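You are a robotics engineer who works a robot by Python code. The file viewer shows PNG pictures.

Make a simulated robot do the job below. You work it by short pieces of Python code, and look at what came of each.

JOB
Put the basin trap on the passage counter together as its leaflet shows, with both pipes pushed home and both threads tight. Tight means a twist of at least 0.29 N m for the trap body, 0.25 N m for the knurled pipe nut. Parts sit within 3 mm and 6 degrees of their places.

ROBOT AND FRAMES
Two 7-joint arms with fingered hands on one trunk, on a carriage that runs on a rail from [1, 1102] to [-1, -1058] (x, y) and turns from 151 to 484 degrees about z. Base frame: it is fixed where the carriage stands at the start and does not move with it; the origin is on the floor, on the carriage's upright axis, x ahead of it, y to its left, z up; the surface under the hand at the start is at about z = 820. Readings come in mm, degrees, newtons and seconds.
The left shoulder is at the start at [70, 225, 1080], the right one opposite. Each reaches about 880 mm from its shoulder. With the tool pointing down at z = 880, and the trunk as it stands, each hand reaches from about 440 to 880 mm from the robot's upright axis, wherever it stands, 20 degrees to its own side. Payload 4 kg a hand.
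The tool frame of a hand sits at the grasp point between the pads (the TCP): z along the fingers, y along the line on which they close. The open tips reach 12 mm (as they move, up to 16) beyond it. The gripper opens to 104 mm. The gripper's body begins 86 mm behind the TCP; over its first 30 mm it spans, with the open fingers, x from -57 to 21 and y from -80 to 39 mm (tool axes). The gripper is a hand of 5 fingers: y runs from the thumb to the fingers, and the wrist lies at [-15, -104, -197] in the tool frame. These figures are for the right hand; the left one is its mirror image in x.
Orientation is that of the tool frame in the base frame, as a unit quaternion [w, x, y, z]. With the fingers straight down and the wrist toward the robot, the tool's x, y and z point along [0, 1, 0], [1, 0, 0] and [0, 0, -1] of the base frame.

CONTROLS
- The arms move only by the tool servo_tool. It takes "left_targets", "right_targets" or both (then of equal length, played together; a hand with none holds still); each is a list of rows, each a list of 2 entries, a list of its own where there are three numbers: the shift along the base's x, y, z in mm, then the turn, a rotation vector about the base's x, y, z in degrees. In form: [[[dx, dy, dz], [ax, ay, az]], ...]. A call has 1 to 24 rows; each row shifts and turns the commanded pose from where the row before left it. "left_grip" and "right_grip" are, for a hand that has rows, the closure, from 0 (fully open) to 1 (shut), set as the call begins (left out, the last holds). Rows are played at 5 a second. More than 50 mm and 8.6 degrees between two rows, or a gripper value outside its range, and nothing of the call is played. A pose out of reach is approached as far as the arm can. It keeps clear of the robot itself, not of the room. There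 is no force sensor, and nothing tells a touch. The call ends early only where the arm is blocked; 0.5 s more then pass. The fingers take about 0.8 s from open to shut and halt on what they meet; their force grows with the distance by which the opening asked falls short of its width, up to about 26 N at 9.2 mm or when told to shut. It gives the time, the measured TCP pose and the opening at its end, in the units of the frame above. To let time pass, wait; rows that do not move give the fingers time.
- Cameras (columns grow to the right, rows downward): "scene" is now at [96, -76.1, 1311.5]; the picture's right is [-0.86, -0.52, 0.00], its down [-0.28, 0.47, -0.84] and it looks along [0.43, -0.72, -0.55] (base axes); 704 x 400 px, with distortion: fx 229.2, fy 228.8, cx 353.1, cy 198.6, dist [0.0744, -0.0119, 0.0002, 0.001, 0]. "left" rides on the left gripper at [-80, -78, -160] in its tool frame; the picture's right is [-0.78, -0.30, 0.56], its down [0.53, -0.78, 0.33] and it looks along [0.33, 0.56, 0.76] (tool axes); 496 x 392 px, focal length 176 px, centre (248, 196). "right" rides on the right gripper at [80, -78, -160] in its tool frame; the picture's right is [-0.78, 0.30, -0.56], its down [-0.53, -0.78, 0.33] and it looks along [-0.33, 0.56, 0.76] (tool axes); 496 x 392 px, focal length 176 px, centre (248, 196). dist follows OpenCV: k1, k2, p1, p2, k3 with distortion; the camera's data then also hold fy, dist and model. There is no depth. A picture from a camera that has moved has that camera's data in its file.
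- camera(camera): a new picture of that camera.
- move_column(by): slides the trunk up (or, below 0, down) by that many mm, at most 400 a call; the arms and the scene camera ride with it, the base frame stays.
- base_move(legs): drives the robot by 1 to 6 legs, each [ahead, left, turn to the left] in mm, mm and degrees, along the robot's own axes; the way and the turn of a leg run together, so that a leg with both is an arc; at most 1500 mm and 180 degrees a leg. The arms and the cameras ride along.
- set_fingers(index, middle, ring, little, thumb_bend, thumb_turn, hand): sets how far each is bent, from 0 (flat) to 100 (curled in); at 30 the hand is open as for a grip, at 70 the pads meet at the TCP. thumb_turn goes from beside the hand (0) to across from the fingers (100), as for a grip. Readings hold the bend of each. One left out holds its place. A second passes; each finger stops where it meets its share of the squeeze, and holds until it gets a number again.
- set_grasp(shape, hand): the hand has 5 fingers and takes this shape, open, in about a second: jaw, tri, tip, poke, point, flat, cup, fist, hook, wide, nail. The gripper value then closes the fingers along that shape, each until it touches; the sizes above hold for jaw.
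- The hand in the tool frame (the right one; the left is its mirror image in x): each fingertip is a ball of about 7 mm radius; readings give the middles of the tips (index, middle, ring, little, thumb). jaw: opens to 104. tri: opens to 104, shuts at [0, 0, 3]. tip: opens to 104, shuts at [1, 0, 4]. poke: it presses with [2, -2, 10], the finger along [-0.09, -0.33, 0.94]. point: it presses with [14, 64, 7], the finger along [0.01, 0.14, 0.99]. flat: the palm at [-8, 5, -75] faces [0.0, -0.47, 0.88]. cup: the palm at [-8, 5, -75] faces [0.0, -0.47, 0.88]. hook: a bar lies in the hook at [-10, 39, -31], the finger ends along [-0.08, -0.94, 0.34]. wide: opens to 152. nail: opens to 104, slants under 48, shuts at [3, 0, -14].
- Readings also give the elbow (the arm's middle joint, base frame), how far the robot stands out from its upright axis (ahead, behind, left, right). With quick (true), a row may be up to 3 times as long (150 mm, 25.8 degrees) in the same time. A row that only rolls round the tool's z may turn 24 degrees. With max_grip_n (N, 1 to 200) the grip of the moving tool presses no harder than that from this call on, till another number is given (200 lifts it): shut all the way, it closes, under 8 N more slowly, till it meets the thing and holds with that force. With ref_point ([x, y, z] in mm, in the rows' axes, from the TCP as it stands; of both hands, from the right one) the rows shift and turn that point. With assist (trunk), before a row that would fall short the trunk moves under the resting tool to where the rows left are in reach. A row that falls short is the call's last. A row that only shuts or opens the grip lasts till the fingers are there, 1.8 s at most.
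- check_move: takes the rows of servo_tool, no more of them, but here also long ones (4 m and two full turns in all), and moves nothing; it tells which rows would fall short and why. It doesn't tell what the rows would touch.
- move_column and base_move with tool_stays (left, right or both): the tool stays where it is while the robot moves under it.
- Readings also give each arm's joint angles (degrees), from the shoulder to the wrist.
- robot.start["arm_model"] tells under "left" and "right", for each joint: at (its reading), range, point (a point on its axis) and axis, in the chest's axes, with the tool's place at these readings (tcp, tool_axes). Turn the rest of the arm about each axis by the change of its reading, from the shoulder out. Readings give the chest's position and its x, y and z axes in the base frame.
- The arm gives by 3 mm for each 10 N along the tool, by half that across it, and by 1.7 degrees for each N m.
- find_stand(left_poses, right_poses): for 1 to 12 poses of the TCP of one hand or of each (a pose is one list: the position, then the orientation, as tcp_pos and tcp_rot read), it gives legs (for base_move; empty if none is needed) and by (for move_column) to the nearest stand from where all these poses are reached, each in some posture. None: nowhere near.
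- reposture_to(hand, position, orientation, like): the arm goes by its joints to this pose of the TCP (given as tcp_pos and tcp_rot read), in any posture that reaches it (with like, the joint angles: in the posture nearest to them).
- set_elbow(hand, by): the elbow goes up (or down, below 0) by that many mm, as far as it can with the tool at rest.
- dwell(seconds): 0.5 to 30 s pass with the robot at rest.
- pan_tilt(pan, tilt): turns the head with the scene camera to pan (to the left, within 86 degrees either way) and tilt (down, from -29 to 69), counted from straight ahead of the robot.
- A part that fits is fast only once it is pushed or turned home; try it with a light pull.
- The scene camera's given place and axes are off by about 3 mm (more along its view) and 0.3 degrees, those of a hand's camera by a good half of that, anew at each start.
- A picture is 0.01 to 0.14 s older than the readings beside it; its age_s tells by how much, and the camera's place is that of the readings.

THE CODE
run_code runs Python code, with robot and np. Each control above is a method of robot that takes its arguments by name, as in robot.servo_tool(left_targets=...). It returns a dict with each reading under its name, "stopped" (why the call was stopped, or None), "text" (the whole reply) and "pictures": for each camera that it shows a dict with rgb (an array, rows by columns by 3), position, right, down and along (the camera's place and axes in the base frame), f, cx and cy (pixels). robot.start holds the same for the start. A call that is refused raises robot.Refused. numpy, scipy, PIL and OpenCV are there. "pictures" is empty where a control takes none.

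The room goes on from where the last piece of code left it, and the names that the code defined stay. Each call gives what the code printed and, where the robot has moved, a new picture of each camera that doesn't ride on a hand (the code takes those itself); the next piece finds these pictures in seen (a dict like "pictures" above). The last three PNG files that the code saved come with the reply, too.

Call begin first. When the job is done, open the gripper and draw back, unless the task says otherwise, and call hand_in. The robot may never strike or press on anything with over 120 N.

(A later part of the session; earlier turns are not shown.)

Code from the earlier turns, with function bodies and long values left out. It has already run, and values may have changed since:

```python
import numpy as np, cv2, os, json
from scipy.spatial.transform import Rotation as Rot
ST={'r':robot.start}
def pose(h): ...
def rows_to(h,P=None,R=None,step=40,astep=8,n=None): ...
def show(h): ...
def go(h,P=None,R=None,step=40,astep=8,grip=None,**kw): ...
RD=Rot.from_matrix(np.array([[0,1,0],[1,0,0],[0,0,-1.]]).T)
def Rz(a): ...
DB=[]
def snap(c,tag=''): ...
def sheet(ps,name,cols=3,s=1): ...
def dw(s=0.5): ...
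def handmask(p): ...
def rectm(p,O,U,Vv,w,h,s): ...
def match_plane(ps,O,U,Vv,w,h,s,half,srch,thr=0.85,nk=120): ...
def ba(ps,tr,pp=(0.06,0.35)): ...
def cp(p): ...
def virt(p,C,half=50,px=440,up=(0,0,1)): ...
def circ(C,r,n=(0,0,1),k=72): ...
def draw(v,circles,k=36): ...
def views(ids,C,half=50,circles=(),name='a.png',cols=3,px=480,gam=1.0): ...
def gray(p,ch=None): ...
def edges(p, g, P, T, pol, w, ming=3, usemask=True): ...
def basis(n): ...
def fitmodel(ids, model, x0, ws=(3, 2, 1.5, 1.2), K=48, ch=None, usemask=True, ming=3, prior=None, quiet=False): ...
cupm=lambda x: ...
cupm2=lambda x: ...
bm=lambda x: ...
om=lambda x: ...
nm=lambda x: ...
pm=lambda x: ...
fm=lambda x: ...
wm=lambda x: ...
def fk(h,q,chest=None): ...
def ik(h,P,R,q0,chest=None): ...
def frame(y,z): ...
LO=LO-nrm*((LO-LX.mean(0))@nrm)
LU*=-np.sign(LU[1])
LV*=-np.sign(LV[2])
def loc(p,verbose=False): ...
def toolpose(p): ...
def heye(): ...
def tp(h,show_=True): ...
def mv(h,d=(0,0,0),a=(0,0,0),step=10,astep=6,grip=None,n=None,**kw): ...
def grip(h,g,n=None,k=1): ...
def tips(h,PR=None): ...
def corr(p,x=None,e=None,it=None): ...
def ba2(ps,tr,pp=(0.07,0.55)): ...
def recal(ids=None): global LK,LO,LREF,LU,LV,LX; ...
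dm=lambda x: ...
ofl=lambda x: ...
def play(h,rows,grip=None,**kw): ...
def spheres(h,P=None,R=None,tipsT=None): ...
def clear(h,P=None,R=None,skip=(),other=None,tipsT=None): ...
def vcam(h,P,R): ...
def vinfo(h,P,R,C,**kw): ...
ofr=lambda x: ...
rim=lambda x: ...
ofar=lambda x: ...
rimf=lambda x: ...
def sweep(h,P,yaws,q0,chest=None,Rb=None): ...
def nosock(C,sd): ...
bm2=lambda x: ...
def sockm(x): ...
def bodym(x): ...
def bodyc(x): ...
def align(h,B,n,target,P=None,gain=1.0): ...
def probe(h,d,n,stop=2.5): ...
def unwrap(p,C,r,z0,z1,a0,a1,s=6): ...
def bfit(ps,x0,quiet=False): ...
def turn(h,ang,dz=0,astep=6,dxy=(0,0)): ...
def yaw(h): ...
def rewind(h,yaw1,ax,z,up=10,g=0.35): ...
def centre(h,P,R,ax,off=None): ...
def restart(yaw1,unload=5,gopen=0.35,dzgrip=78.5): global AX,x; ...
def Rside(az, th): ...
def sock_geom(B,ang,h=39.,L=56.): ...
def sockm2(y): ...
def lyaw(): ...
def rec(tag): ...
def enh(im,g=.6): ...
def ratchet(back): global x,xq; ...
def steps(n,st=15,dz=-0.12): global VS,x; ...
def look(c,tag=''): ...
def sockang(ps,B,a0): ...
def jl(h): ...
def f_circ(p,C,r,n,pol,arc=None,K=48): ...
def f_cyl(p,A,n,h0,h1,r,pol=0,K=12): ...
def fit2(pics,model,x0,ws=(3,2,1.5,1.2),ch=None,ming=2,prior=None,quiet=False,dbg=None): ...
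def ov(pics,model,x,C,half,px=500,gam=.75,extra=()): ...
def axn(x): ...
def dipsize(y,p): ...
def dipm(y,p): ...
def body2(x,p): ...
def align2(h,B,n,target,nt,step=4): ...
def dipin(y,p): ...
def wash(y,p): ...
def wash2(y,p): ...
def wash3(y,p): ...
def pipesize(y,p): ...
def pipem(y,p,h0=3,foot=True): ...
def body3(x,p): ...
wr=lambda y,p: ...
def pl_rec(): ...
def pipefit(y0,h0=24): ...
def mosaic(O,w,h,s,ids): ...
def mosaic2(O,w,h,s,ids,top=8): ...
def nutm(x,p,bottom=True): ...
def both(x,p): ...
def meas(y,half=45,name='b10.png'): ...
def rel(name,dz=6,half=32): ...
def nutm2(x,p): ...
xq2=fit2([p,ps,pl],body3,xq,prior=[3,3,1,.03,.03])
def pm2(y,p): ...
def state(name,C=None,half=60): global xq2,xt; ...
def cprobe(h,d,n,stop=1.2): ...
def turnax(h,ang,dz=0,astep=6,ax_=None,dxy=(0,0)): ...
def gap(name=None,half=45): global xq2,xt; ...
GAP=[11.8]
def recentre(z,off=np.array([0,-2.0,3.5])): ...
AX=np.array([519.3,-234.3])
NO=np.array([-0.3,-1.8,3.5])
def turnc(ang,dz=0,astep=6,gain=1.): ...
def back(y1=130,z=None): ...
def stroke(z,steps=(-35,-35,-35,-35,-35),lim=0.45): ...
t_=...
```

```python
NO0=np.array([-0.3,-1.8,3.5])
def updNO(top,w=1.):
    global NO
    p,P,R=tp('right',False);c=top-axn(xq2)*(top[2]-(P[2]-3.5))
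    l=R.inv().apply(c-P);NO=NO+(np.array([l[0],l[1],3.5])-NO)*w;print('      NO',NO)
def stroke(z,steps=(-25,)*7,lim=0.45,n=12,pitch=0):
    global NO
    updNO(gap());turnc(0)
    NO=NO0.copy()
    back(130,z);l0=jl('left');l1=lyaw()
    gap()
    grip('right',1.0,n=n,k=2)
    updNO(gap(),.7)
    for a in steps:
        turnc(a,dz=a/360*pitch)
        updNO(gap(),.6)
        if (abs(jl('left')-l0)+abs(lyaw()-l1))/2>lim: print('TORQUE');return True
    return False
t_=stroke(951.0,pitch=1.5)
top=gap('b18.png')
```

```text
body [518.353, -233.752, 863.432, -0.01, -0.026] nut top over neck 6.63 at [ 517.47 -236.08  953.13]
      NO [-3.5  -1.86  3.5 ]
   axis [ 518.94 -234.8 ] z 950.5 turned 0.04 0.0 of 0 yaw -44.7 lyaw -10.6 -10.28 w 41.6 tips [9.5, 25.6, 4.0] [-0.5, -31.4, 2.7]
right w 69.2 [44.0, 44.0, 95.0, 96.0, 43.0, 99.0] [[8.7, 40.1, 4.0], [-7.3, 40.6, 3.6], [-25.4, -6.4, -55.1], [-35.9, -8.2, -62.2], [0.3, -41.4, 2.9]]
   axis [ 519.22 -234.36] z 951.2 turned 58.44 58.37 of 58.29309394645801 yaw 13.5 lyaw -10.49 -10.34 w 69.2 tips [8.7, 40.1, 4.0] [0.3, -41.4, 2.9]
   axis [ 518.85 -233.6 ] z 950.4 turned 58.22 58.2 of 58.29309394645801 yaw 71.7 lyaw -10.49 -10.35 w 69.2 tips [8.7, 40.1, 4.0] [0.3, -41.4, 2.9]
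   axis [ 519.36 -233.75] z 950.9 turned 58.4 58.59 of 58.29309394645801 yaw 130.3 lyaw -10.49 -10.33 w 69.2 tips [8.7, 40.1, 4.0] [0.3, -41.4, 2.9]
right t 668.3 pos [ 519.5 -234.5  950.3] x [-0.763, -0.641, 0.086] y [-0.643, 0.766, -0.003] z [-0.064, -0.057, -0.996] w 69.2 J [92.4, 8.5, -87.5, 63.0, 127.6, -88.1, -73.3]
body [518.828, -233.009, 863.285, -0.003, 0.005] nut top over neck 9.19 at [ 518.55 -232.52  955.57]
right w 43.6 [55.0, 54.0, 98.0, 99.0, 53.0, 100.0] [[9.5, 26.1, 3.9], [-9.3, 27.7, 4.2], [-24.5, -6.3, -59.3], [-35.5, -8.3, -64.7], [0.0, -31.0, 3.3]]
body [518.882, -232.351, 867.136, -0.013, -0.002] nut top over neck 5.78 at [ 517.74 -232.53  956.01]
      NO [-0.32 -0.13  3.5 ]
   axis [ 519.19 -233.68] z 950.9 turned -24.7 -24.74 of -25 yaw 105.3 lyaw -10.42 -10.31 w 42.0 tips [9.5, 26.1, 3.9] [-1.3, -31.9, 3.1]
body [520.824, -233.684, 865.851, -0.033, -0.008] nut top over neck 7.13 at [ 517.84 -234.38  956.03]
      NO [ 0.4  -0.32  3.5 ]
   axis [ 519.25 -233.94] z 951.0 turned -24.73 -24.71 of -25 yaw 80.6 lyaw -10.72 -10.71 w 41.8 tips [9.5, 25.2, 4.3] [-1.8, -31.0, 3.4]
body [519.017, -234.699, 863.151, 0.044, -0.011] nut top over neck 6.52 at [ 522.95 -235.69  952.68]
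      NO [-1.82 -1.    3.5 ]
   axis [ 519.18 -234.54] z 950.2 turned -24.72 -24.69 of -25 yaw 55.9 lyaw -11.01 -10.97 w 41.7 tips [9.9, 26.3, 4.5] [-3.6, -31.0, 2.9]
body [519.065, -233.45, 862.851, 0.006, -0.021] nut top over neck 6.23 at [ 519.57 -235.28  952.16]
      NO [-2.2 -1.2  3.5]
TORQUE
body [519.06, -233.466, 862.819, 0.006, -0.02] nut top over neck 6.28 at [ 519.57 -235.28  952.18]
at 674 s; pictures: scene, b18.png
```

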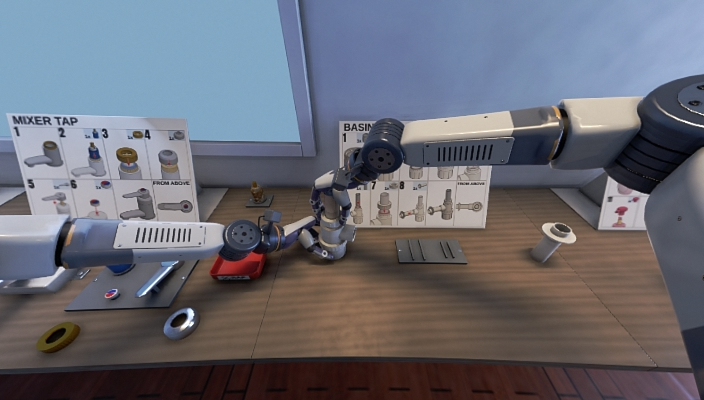

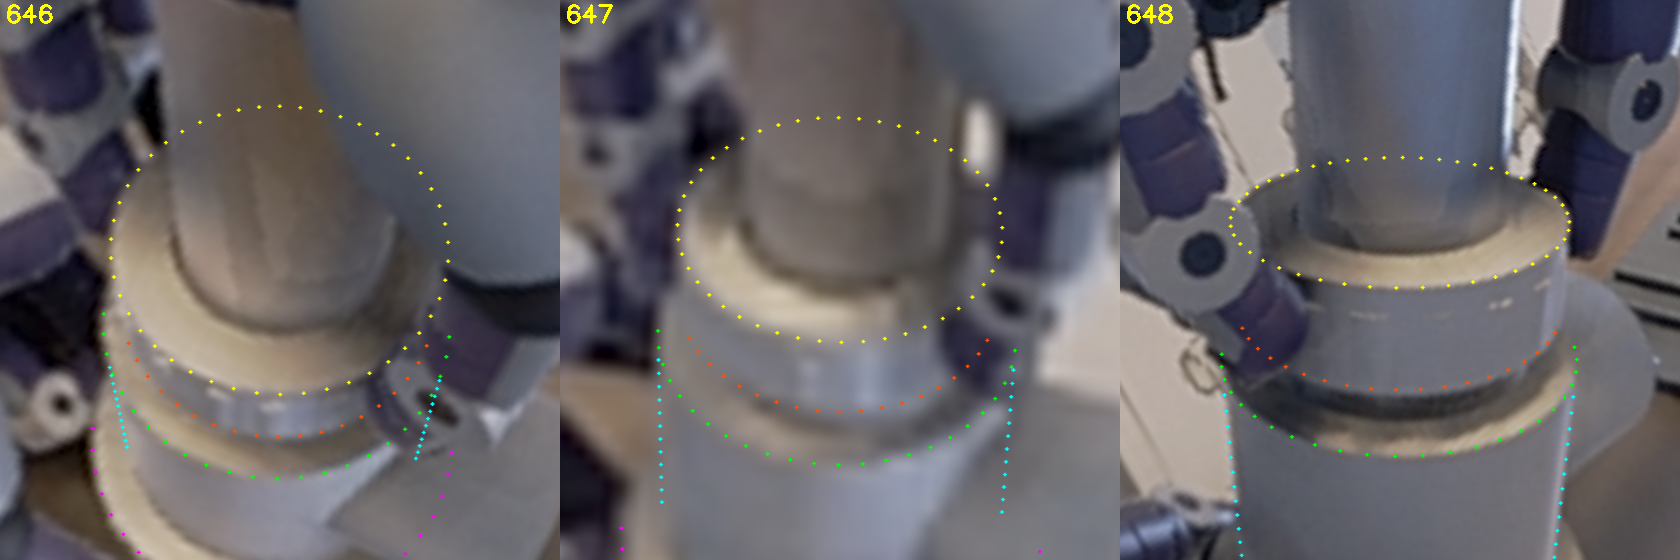

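```python
print('sock',sockang([look('scene'),look('right')],xq2[:3],-98))
grip('right',1.0,n=22,k=2)
print(lyaw(),jl('left'),yaw('right'),jl('right'))
cmd=yaw('right')
for i in range(6):
    p,P,R=tp('right',False);c=P+R.apply(NO)
    r=play('right',[[[0,0,0],[0,0,-1.5]]]*2,ref_point=np.r_[c[:2]-P[:2],0].tolist());cmd-=3
    print(i,'rlag',round(yaw('right')-cmd,2),round(jl('right')-cmd,2),'left',lyaw(),jl('left'),r['right_grip_width'],r['right_fingertips'][0],r['right_fingertips'][4],r['left_fingertips'][4])
    if (lyaw()+jl('left'))/2<-11.3: break
print('sock',sockang([look('scene'),look('right')],xq2[:3],-98))
top=gap('b18.png')
```

```text
sock -96.15122750963714
right w 39.3 [56.0, 54.0, 100.0, 100.0, 58.0, 100.0] [[9.0, 25.7, 3.8], [-8.5, 27.3, 4.9], [-25.0, -4.0, -65.8], [-37.0, -5.8, -70.9], [-0.8, -31.3, 2.3]]
-11.01 -11.03 55.88826335066118 56.16
0 rlag 0.11 0.21 left -11.04 -11.03 38.7 [9.0, 25.7, 3.8] [-0.8, -31.3, 2.3] [1.4, -34.7, 3.0]
1 rlag -0.53 -0.53 left -10.34 -10.33 30.1 [7.8, 13.5, 2.1] [17.0, -10.0, -1.4] [-4.9, -36.2, 2.2]
2 rlag -0.57 -0.47 left -10.45 -10.43 15.9 [6.5, 6.2, 2.0] [15.0, -2.4, -3.3] [-2.9, -35.0, 2.2]
3 rlag 0.05 0.18 left -10.42 -10.33 15.7 [6.5, 6.2, 2.0] [14.4, -2.6, -2.7] [-1.3, -34.5, 2.9]
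4 rlag -0.09 0.07 left -10.68 -10.59 15.4 [6.5, 6.2, 2.0] [14.4, -2.6, -2.7] [0.0, -35.5, 3.1]
5 rlag 0.01 0.23 left -10.71 -10.69 15.6 [6.9, 6.6, 1.9] [14.4, -2.6, -2.7] [1.3, -35.1, 3.0]
sock -75.10310544344614
body [522.039, -234.366, 866.146, -0.018, -0.024] nut top over neck 1.93 at [ 520.51 -236.39  951.14]
at 681 s; pictures: scene, b18.png
```

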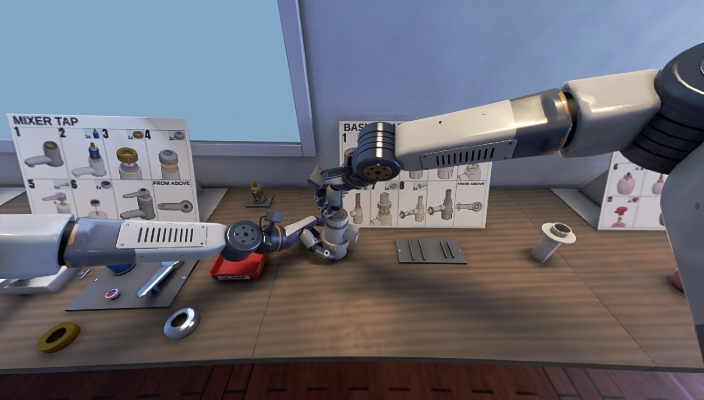

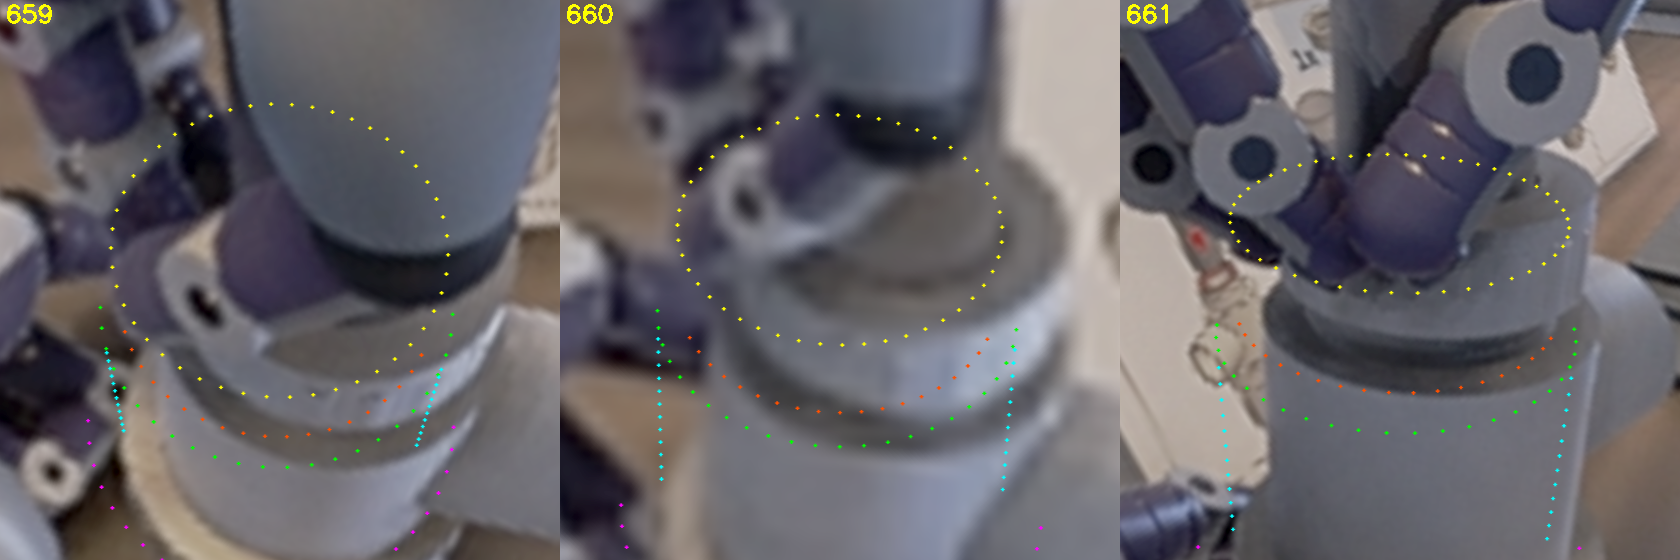

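```python
p,P_,R_=tp('right');ps=look('scene');pl=look('left')
sheet([virt(q,[525,-238,925],115,600) for q in (p,ps,pl)],'b19.png')
print(ST['r']['text'])
print(tips('right',(P_,R_)),tips('left'))
```

```text
cam-tool [ 519.73 -228.6   956.76] read [ 519.6 -229.8  955.9] drot [0.06 0.02 0.2 ]
t: 681.0
left_tcp_pos: [517.3, -239.3, 845.2]
left_tcp_rot: [0.293, 0.681, 0.567, -0.36]
left_grip_width: 54.1
left_shape: tri
left_bend: [46.0, 47.0, 100.0, 100.0, 54.0, 100.0]
left_fingertips: [[-9.6, 37.9, 5.2], [8.4, 37.2, 3.6], [24.7, -4.1, -64.3], [36.9, -6.1, -70.9], [1.3, -35.1, 3.0]]
left_joint angles: [92.5, 49.5, -122.6, 110.1, 144.4, 4.2, 5.7]
left_elbow: [306.1, 187.8, 1104.9]
right_tcp_pos: [519.6, -229.8, 955.9]
right_tcp_rot: [-0.047, 0.438, 0.897, 0.032]
right_grip_width: 15.6
right_shape: tri
right_bend: [71.0, 63.0, 100.0, 100.0, 66.0, 95.0]
right_fingertips: [[6.9, 6.6, 1.9], [-9.6, 16.7, 3.7], [-26.5, -3.1, -65.8], [-37.4, -5.4, -71.3], [14.4, -2.6, -2.7]]
right_joint angles: [115.7, 21.3, -113.0, 105.3, 82.8, -40.9, 56.0]
right_elbow: [363.3, -618.8, 1240.6]
right joints allow a turn about the tool's z of: [160.0, -180.0]
trunk travel left (down, up): [-602.0, 338.0]
robot x, y, heading: [-0.5, -290.3, -0.0]
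stands out: [592.0, 228.0, 1609.0, 991.0]
chest position: [-1.2, -286.1, 1105.9]
chest axes: [[1.0, -0.0014, 0.0006], [0.0014, 1.0, -0.0001], [-0.0006, 0.0001, 1.0]]
head pan, tilt: [-0.1, 39.9]
[[ 520.58 -218.96  955.76]
 [ 538.56 -225.43  952.27]
 [ 537.33 -257.75 1019.07]
 [ 542.53 -268.22 1023.26]
 [ 508.99 -219.23  961.03]] [[ 552.77 -255.93  849.78]
 [ 554.11 -244.41  835.9 ]
 [ 525.86 -172.81  861.55]
 [ 526.14 -160.27  855.29]
 [ 482.47 -234.47  842.74]]
at 681 s; pictures: b19.png
```

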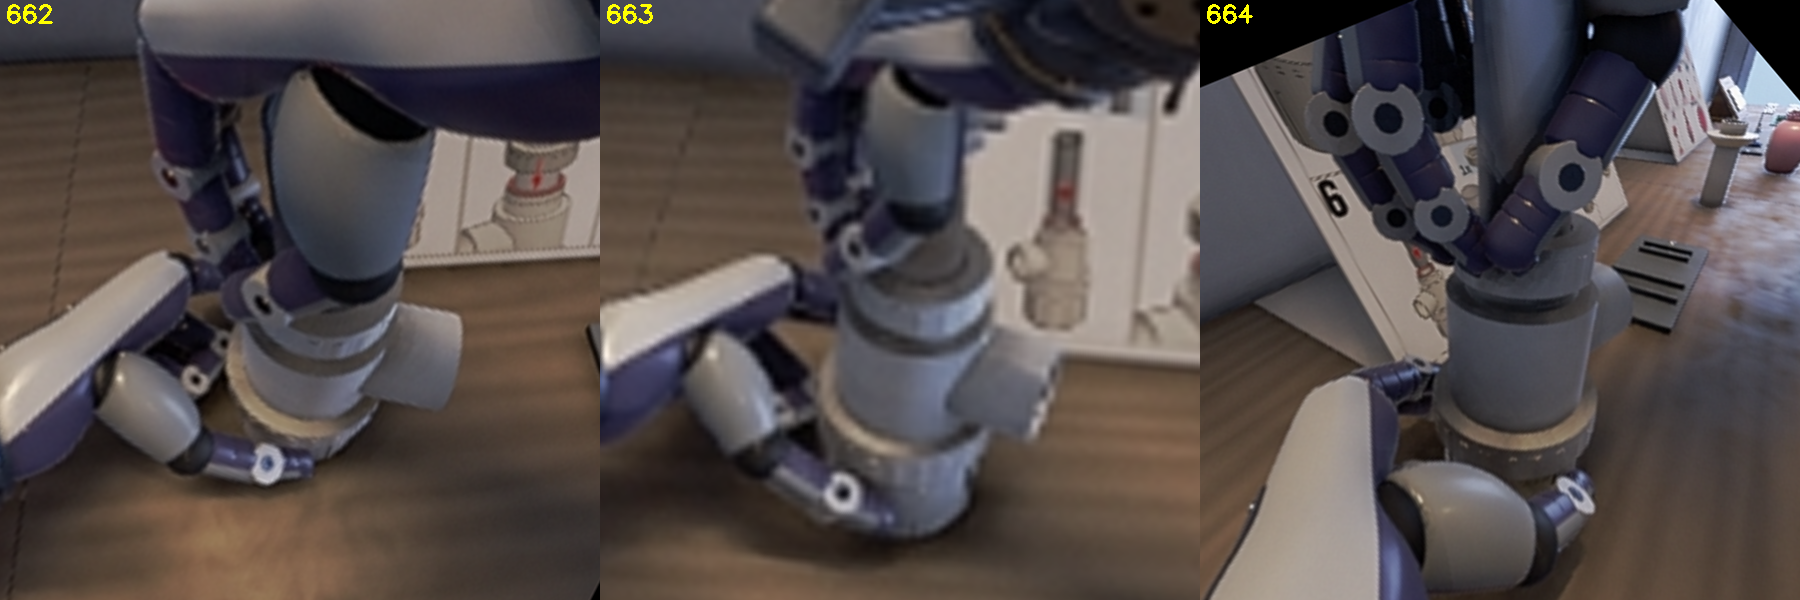

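```python
grip('right',1.0,n=8)
mv('right',[0,0,5],n=2,grip=0.7)
grip('right',0.5);grip('right',0.35)
show('right');show('left')
p,P_,R_=tp('right');ps=look('scene');pl=look('left')
sheet([virt(q,[525,-238,925],115,600) for q in (p,ps,pl)],'b19.png')
print(ST['r']['left_fingertips'])
```

```text
right w 15.1 [71.0, 63.0, 100.0, 100.0, 64.0, 94.0] [[6.6, 6.4, 1.8], [-7.9, 15.8, 3.6], [-26.5, -3.1, -65.8], [-37.4, -5.4, -71.3], [13.6, -2.8, -2.0]]
right t 682.7 pos [ 520.3 -231.4  961.7] x [-0.596, 0.796, 0.107] y [0.801, 0.599, 0.004] z [-0.061, 0.088, -0.994] w 28.7 J [116.4, 21.0, -112.8, 105.0, 83.7, -42.3, 56.7]
right w 52.2 [50.0, 50.0, 95.0, 96.0, 50.0, 100.0] [[9.9, 33.2, 4.0], [-7.9, 33.0, 4.4], [-23.4, -6.2, -54.9], [-35.4, -7.6, -62.3], [-0.2, -34.4, 2.9]]
right w 67.7 [44.0, 44.0, 95.0, 96.0, 44.0, 99.0] [[8.8, 40.8, 4.1], [-7.9, 40.7, 4.0], [-23.4, -6.2, -54.9], [-35.4, -7.6, -62.3], [0.4, -42.5, 2.5]]
right t 685.3 pos [ 518.9 -233.9  955.2] x [-0.603, 0.793, 0.088] y [0.796, 0.605, -0.003] z [-0.056, 0.068, -0.996] w 67.7 J [116.3, 20.8, -113.3, 105.2, 83.4, -42.9, 56.1]
left t 685.3 pos [ 518.2 -235.6  845. ] x [0.098, 0.562, -0.821] y [0.984, -0.177, -0.003] z [-0.147, -0.808, -0.571] w 52.6 J [92.5, 50.0, -123.0, 110.5, 144.3, 5.1, 5.4]
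 cam-tool [ 520.04 -233.95  955.69] read [ 518.9 -233.9  955.2] drot [-0.12  0.17 -0.08]
[[-8.9, 37.3, 3.9], [7.9, 36.0, 2.9], [24.7, -4.1, -64.3], [36.9, -6.1, -70.9], [-0.3, -36.5, 2.9]]
at 685 s; pictures: scene, b19.png
```

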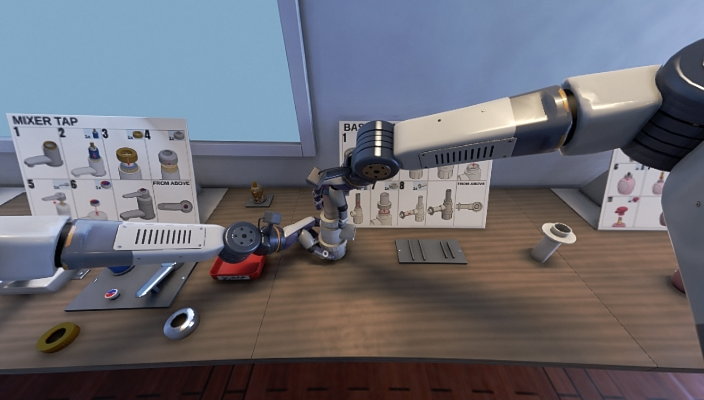

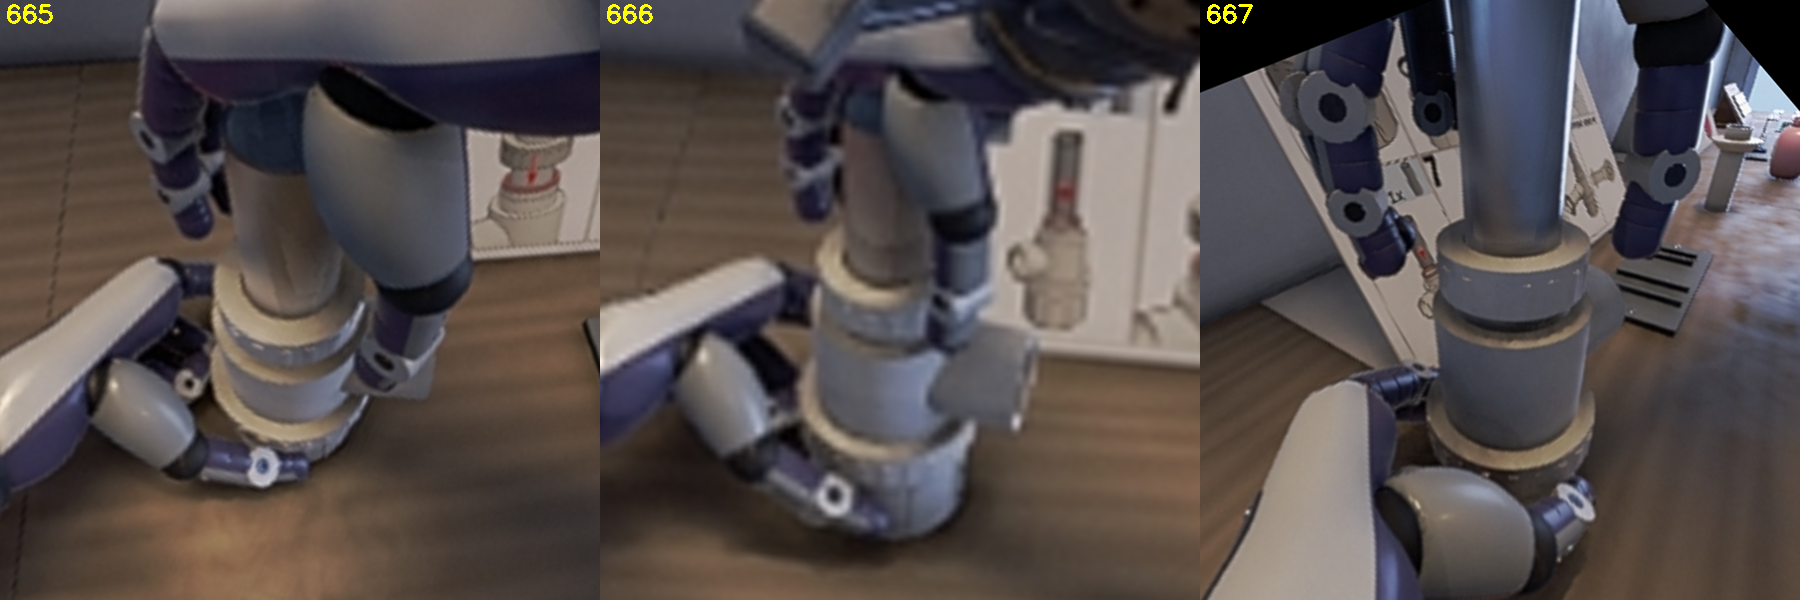

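```python
xq2=np.array([518.5,-234.2,863,0,0]);GAP[0]=6.2
gap()
mv('right',[0,0,95],step=8)
top=gap('b18.png')
y,pp=pipefit(np.r_[top-axn(xq2)*(GAP[0]+13.2),xq2[3:]],h0=26)
print('pipe top over body bottom',y[2]+89.3-xq2[2],'(before: %.1f)'%(1022.2-863.0))
print('sock',sockang(pp[::2],xq2[:3],-98))
for th in (35,25,15,5):
  for az in (82,):
    Pl=np.array([518.5,-234.2,903.]);Rl=Rside(az,th)
    q,e=ik('left',Pl,Rl,np.array(ST['r']['left_joint angles']))
    Ls=spheres('left',Pl,Rl)
    print(th,az,q.round(0),round(e,1),clear('left',Pl,Rl,skip=('trap','nut')),[clear('right',np.array([519,-234,950.]),Rz(yw)*RD,skip=('trap','nut'),other=Ls)['hand'] for yw in (90,70,50,30,10)])
```

```text
body [517.548, -234.951, 865.339, 0.011, 0.006] nut top over neck 5.28 at [ 518.49 -234.46  953.71]
right t 688.0 pos [ 520.7 -235.9 1051.2] x [-0.6, 0.795, 0.087] y [0.798, 0.603, -0.005] z [-0.056, 0.066, -0.996] w 68.5 J [121.8, 22.0, -106.0, 101.2, 96.3, -50.8, 46.7]
body [518.66, -233.81, 863.48, 0.022, -0.005] nut top over neck 6.2 at [ 520.6  -234.29  952.76]
fit [520.957, -234.486, 932.766, 0.012, -0.003] n 167 med 0.135 inl 0.72
pipe top over body bottom 158.58647602623648 (before: 159.2)
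sock -95.48300563574135
35 82 [ 106.   49. -132.  115.  151.    8.    7.] 0.0 {'leaflet': 48, 'table': 62, 'hand': 72, 'tray2': 89} [-7, -7, -8, 3, 2]
25 82 [  84.   56. -108.  113.  144.    1.    7.] 0.0 {'leaflet': 44, 'table': 54, 'tray2': 71, 'tray0': 75} [4, 7, 6, 12, 12]
15 82 [ 57.  57. -81. 109. 152.  -6.  -5.] 0.0 {'leaflet': 41, 'tray0': 41, 'table': 42, 'tray3': 43} [18, 22, 19, 18, 18]
5 82 [ 40.  53. -63. 106. 161. -13. -16.] 0.0 {'tray0': 7, 'tray3': 9, 'tray1': 12, 'tray5': 19} [31, 32, 25, 24, 21]
at 688 s; pictures: scene, b18.png
```

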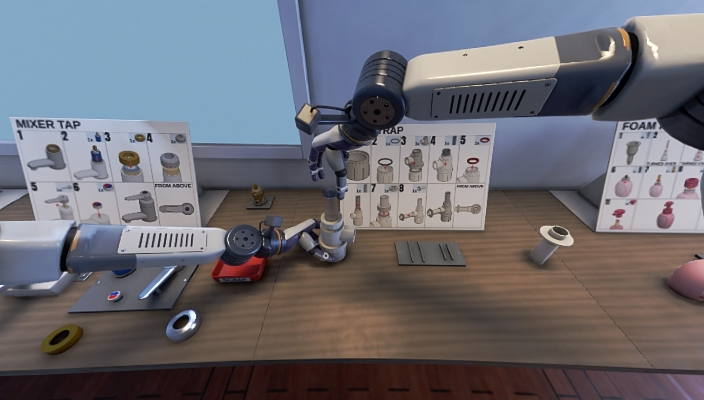

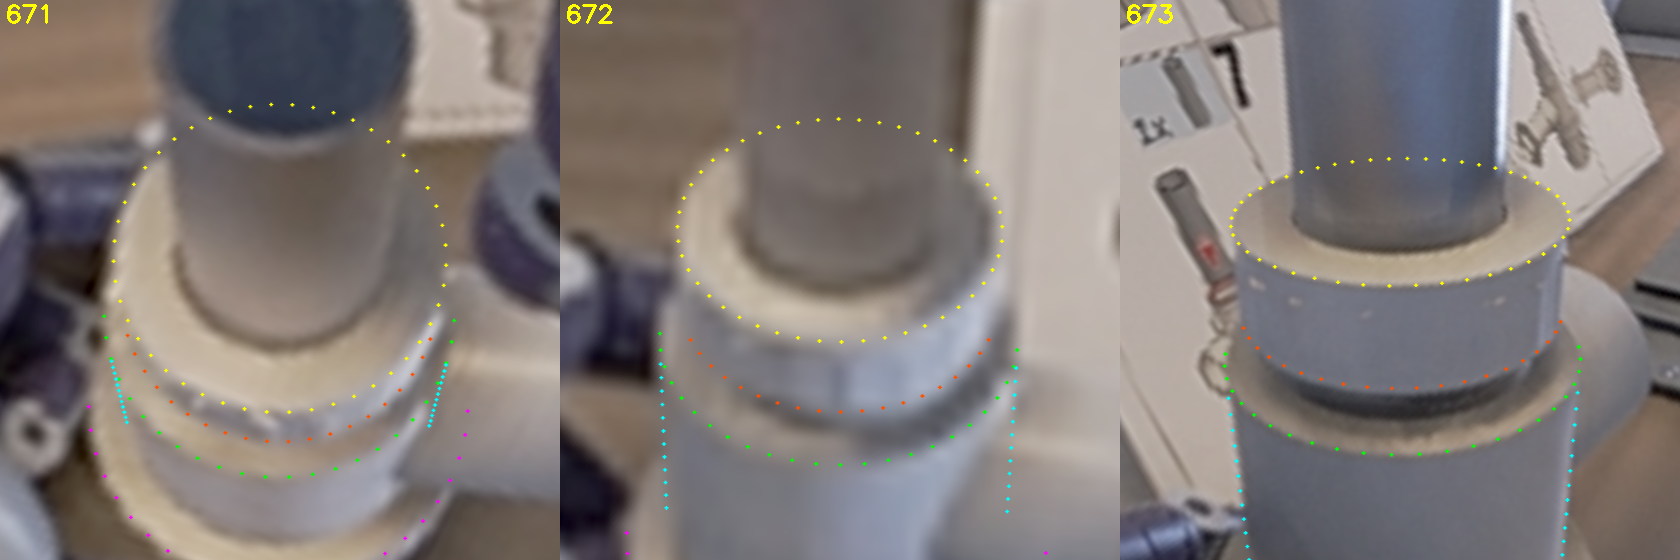

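```python
ids=[i for i in range(len(DB)) if i in DB] if isinstance(DB,dict) else list(range(len(DB)))
ids=[i for i in ids if DB[i].get('e') is not None and DB[i]['cam']!='scene']
print(len(ids))
ims=[]
for u0 in (90,172,255):
    try:
        im=mosaic2(LO+LU*u0+LV*175,88,125,7,ids,top=8);ims.append(im)
    except Exception as e: print(u0,e)
sheet(ims,'b20.png')
```

```text
497
[(np.float64(0.7), 344), (np.float64(0.57), 5), (np.float64(0.57), 6), (np.float64(0.57), 338)]
[(np.float64(0.64), 344), (np.float64(0.62), 17), (np.float64(0.61), 33), (np.float64(0.61), 31), (np.float64(0.57), 28), (np.float64(0.56), 7), (np.float64(0.55), 35)]
[(np.float64(0.71), 347), (np.float64(0.61), 7), (np.float64(0.58), 33), (np.float64(0.58), 31), (np.float64(0.57), 346)]
at 688 s; pictures: b20.png
```

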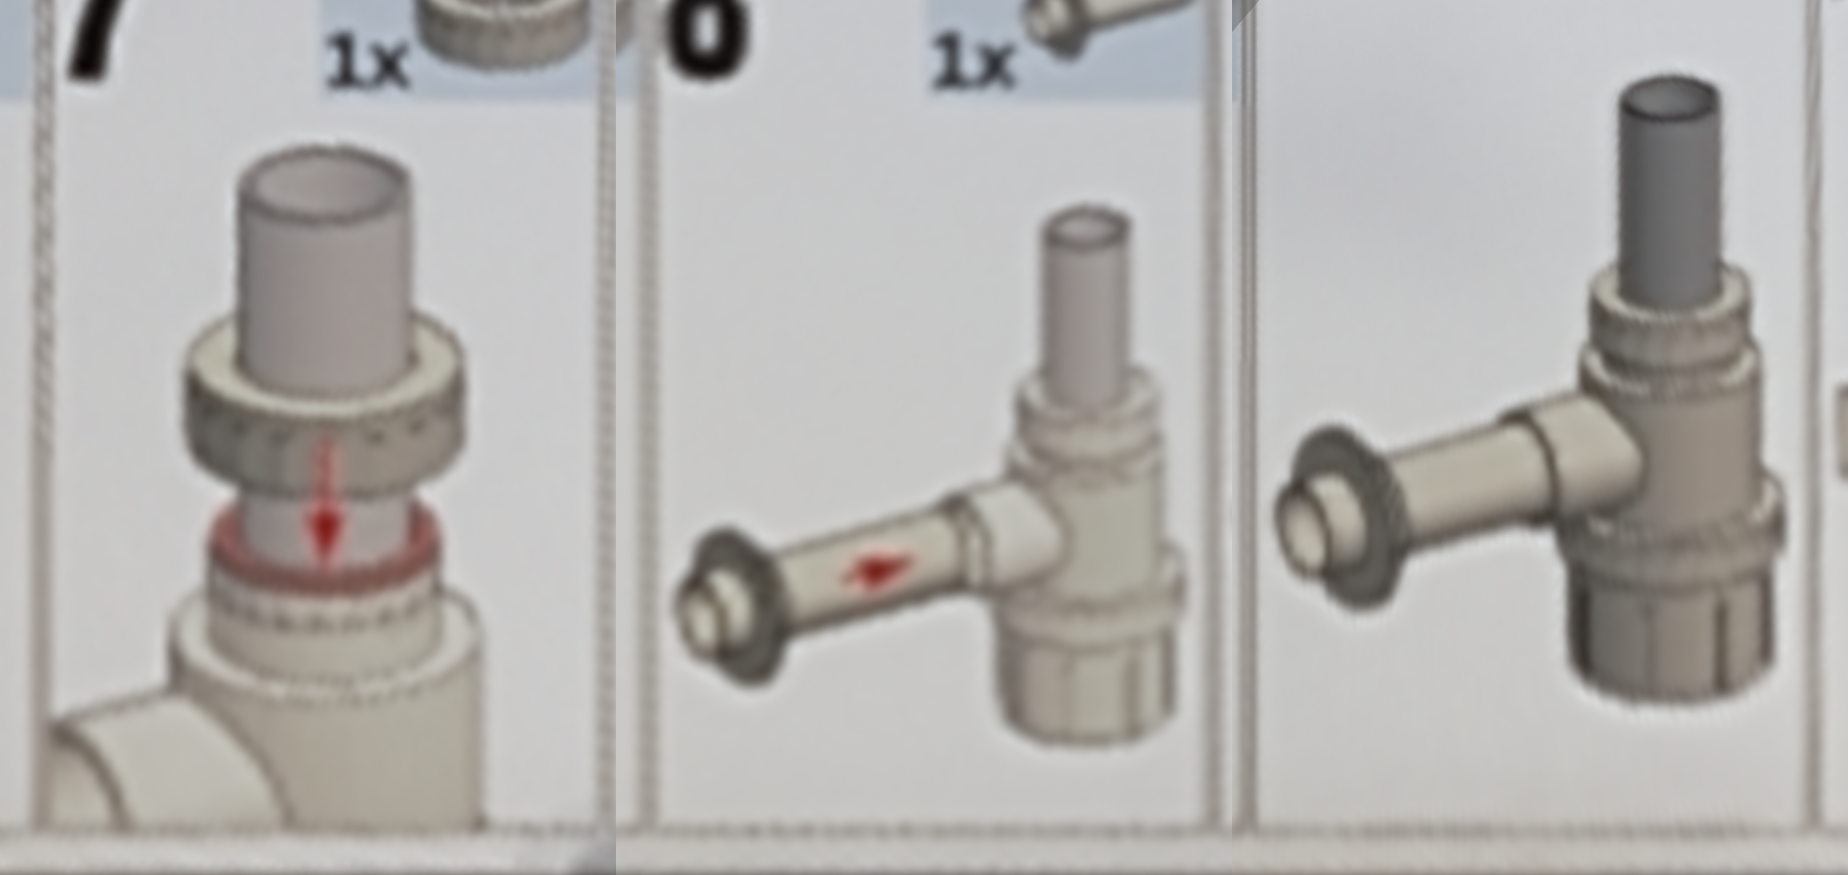

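```python
grip('left',0.42,n=26);grip('left',0.19)
top=gap()
P,R=pose('left')
mv('left',-R.apply([0,0,12]),step=6)
AZ=84.5;Rl=Rside(AZ,15)
Bc=xq2[:3]+axn(xq2)*39.5
Pl=Bc-Rl.apply([0,0,3.5])
print(Bc,Pl)
print(robot.check_move(left_targets=rows_to('left',Pl-Rl.apply([0,0,12]),Rl,n=6))['text'][:400])
go('left',Pl-Rl.apply([0,0,12]),Rl,step=8,astep=3)
top=gap()
pl,P_,R_=tp('left');ps=look('scene');p=look('right')
sheet([virt(q,[520,-225,915],115,600) for q in (p,ps,pl)],'b19.png')
```

```text
left w 61.9 [45.0, 46.0, 96.0, 97.0, 47.0, 99.0] [[-9.1, 39.1, 4.6], [8.0, 38.2, 4.3], [24.8, -7.3, -56.1], [36.4, -9.6, -63.1], [0.1, -37.2, 3.3]]
left w 86.0 [37.0, 38.0, 95.0, 96.0, 37.0, 98.0] [[-8.9, 49.0, 3.7], [7.4, 48.9, 3.8], [24.8, -7.3, -56.1], [36.1, -9.0, -61.6], [-0.2, -49.6, 3.4]]
body [518.473, -233.924, 863.168, 0.003, 0.0] nut top over neck 5.74 at [ 518.78 -233.92  952.01]
left t 691.0 pos [ 519.5 -226.6  851.1] x [0.099, 0.563, -0.821] y [0.984, -0.178, -0.003] z [-0.147, -0.807, -0.572] w 86.1 J [89.0, 51.7, -120.1, 109.4, 142.2, 3.3, 4.9]
[ 518.61 -233.92  902.67] [ 518.94 -230.56  903.57]
every row is in reach
left fingertips at the last pose, as now bent (base frame): [[568.0, -229.0, 915.0], [569.0, -224.0, 898.0], [519.0, -157.0, 898.0], [518.0, -148.0, 889.0], [470.0, -216.0, 907.0]]
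left t 693.1 pos [ 521.  -218.6  906.2] x [0.023, 0.258, -0.966] y [0.996, -0.092, -0.001] z [-0.089, -0.962, -0.259] w 86.1 J [53.5, 58.9, -77.2, 110.6, 143.0, -5.4, 2.9]
body [518.406, -233.873, 862.844, 0.005, 0.001] nut top over neck 6.03 at [ 518.81 -233.79  951.98]
 cam-tool [ 520.61 -217.91  907.16] read [ 521.  -218.6  906.2] drot [ 0.13  0.05 -0.08]
at 693 s; pictures: scene, b19.png
```

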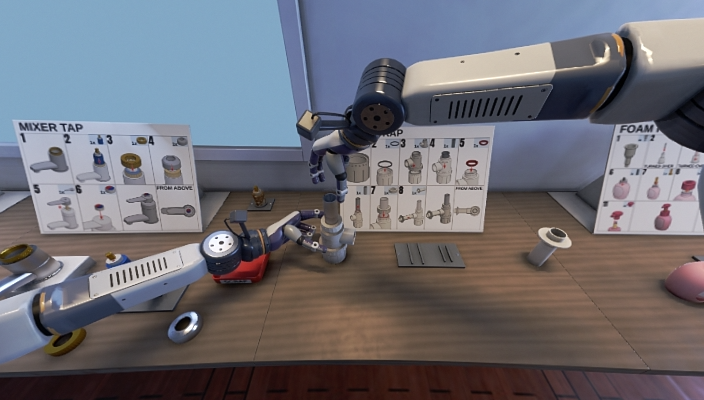

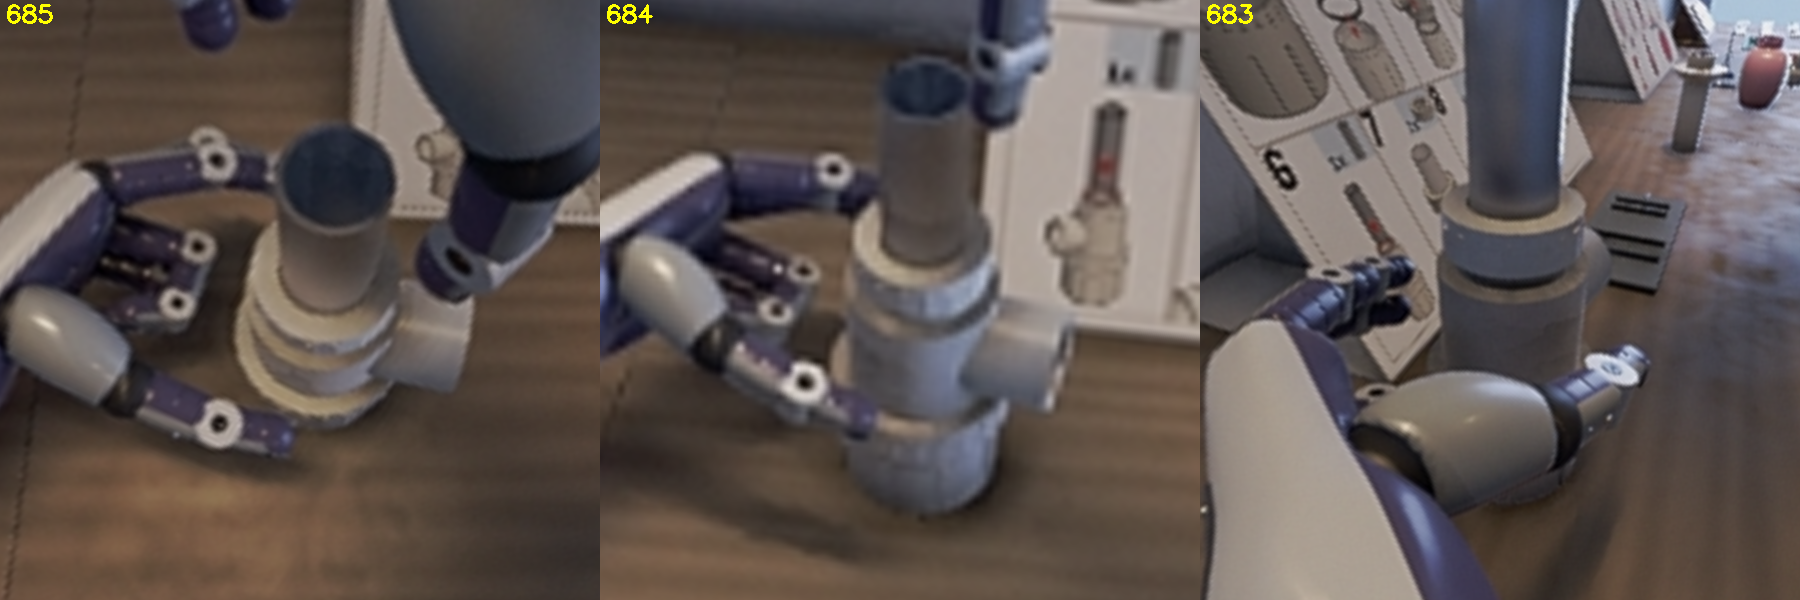

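```python
Bc=xq2[:3]+axn(xq2)*39.5
d=Bc-(P_+R_.apply([0,0.3,3.0]));print(d)
mv('left',d,step=4)
pl,P_,R_=tp('left');print(R_.inv().apply(Bc-P_))
grip('left',0.33,n=10);grip('left',1.0,n=10,k=2);grip('left',1.0,n=26,k=2)
top=gap()
pl,P_,R_=tp('left');ps=look('scene');p=look('right');print(R_.inv().apply(xq2[:3]+axn(xq2)*39.5-P_),lyaw(),jl('left'))
sheet([virt(q,[520,-225,915],115,600) for q in (p,ps,pl)],'b19.png')
```

```text
[ -2.05 -13.01  -4.03]
left t 694.2 pos [ 518.6 -231.5  901.6] x [0.023, 0.258, -0.966] y [0.996, -0.092, -0.001] z [-0.089, -0.962, -0.259] w 86.1 J [54.6, 57.3, -79.3, 110.8, 142.2, -3.2, 3.4]
 cam-tool [ 519.27 -230.73  902.8 ] read [ 518.6 -231.5  901.6] drot [ 0.08 -0.03 -0.09]
[-0.38 -0.39  3.17]
left w 68.7 [44.0, 44.0, 95.0, 96.0, 43.0, 99.0] [[-9.6, 40.9, 3.6], [8.7, 40.1, 3.2], [24.8, -7.3, -56.1], [36.5, -8.0, -61.2], [0.2, -42.0, 2.5]]
left w 51.9 [50.0, 50.0, 100.0, 100.0, 50.0, 100.0] [[-8.6, 33.1, 4.5], [9.3, 32.9, 3.6], [24.9, -6.5, -62.8], [36.5, -8.2, -67.7], [-0.2, -34.9, 2.9]]
left w 47.0 [51.0, 51.0, 100.0, 100.0, 55.0, 100.0] [[-8.9, 31.2, 3.8], [8.6, 32.3, 4.6], [25.4, -4.6, -64.4], [36.9, -6.2, -71.4], [-0.3, -34.4, 2.7]]
body [517.725, -232.742, 862.525, 0.002, -0.004] nut top over neck 6.31 at [ 517.88 -233.08  951.93]
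 cam-tool [ 519.17 -230.54  902.48] read [ 518.5 -231.3  901.4] drot [ 0.1  -0.01 -0.08]
[-0.2  -1.15  2.51] -5.25 -5.23
at 698 s; pictures: scene, b19.png
```

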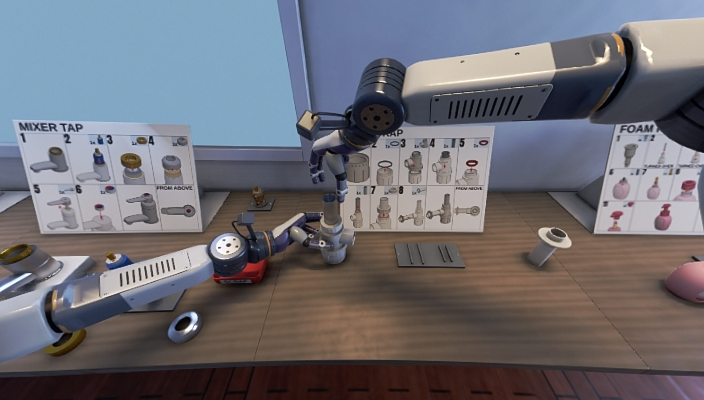

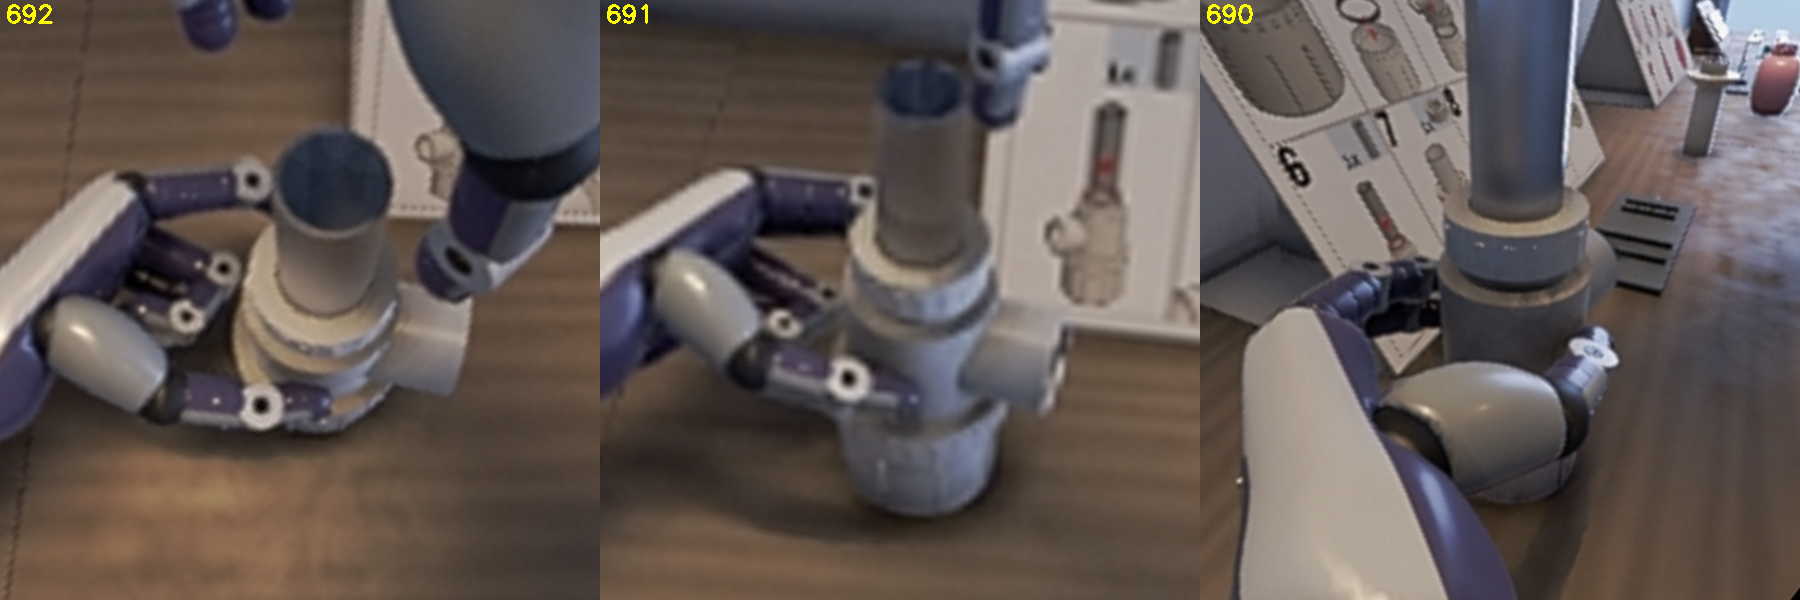

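```python
AX=top[:2].copy();NO=np.array([1.0,-1.6,3.5])
R=Rz(75)*RD*Rot.from_rotvec([0,-3.5,0],degrees=True)
print(R.as_matrix()[:,0],pose('right')[1].as_matrix()[:,0])
if R.as_matrix()[2,0]<0: R=Rz(75)*RD*Rot.from_rotvec([0,3.5,0],degrees=True)
P=np.r_[AX,1045]-R.apply(NO)*[1,1,0]
go('right',P,R,step=10)
recentre(1040,NO)
mv('right',[0,0,-60],step=10)
recentre(975,NO)
recentre(953,NO)
recentre(950.3,NO)
p,P_,R_=tp('right');print(R_.inv().apply(top-[0,0,5.5]-P_),clear('right',skip=('trap','nut')),lyaw(),jl('left'))
ps=look('scene');pl=look('left')
sheet([virt(q,top,70,600) for q in (p,ps,pl)],'b19.png')
```

```text
[-0.96  0.26 -0.06] [-0.6   0.79  0.09]
right t 699.5 pos [ 519.  -230.4 1044.3] x [-0.965, 0.253, 0.064] y [0.254, 0.967, 0.008] z [-0.059, 0.024, -0.998] w 68.5 J [106.8, 23.0, -93.2, 90.2, 114.7, -56.8, -9.4]
right t 700.3 pos [ 519.5 -232.7 1038.4] x [-0.965, 0.255, 0.064] y [0.256, 0.967, 0.008] z [-0.059, 0.024, -0.998] w 68.5 J [106.3, 23.4, -93.4, 90.8, 114.2, -56.4, -9.3]
right t 701.8 pos [ 518.1 -231.4  978.3] x [-0.965, 0.255, 0.064] y [0.256, 0.967, 0.008] z [-0.059, 0.024, -0.998] w 68.5 J [102.1, 24.0, -97.5, 93.4, 110.0, -50.2, -9.1]
right t 702.5 pos [ 520.7 -232.4  975.5] x [-0.965, 0.255, 0.064] y [0.256, 0.967, 0.008] z [-0.059, 0.024, -0.998] w 68.5 J [101.8, 23.9, -97.7, 93.4, 109.7, -50.0, -9.2]
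right t 704.5 pos [ 519.9 -232.9  952. ] x [-0.965, 0.255, 0.064] y [0.256, 0.967, 0.008] z [-0.059, 0.024, -0.998] w 68.5 J [99.6, 24.0, -98.6, 93.6, 107.6, -48.1, -9.2]
right t 705.1 pos [ 518.3 -232.5  950.4] x [-0.965, 0.255, 0.064] y [0.256, 0.967, 0.008] z [-0.059, 0.024, -0.998] w 68.5 J [99.4, 24.0, -98.8, 93.9, 107.3, -47.9, -9.0]
 cam-tool [ 518.79 -231.79  950.48] read [ 518.3 -232.5  950.4] drot [-0.09 -0.03  0.03]
[ 0.3  -1.51  4.06] {'hand': 22, 'leaflet': 106, 'table': 119, 'tray1': 155} -5.25 -5.23
at 705 s; pictures: scene, b19.png
```

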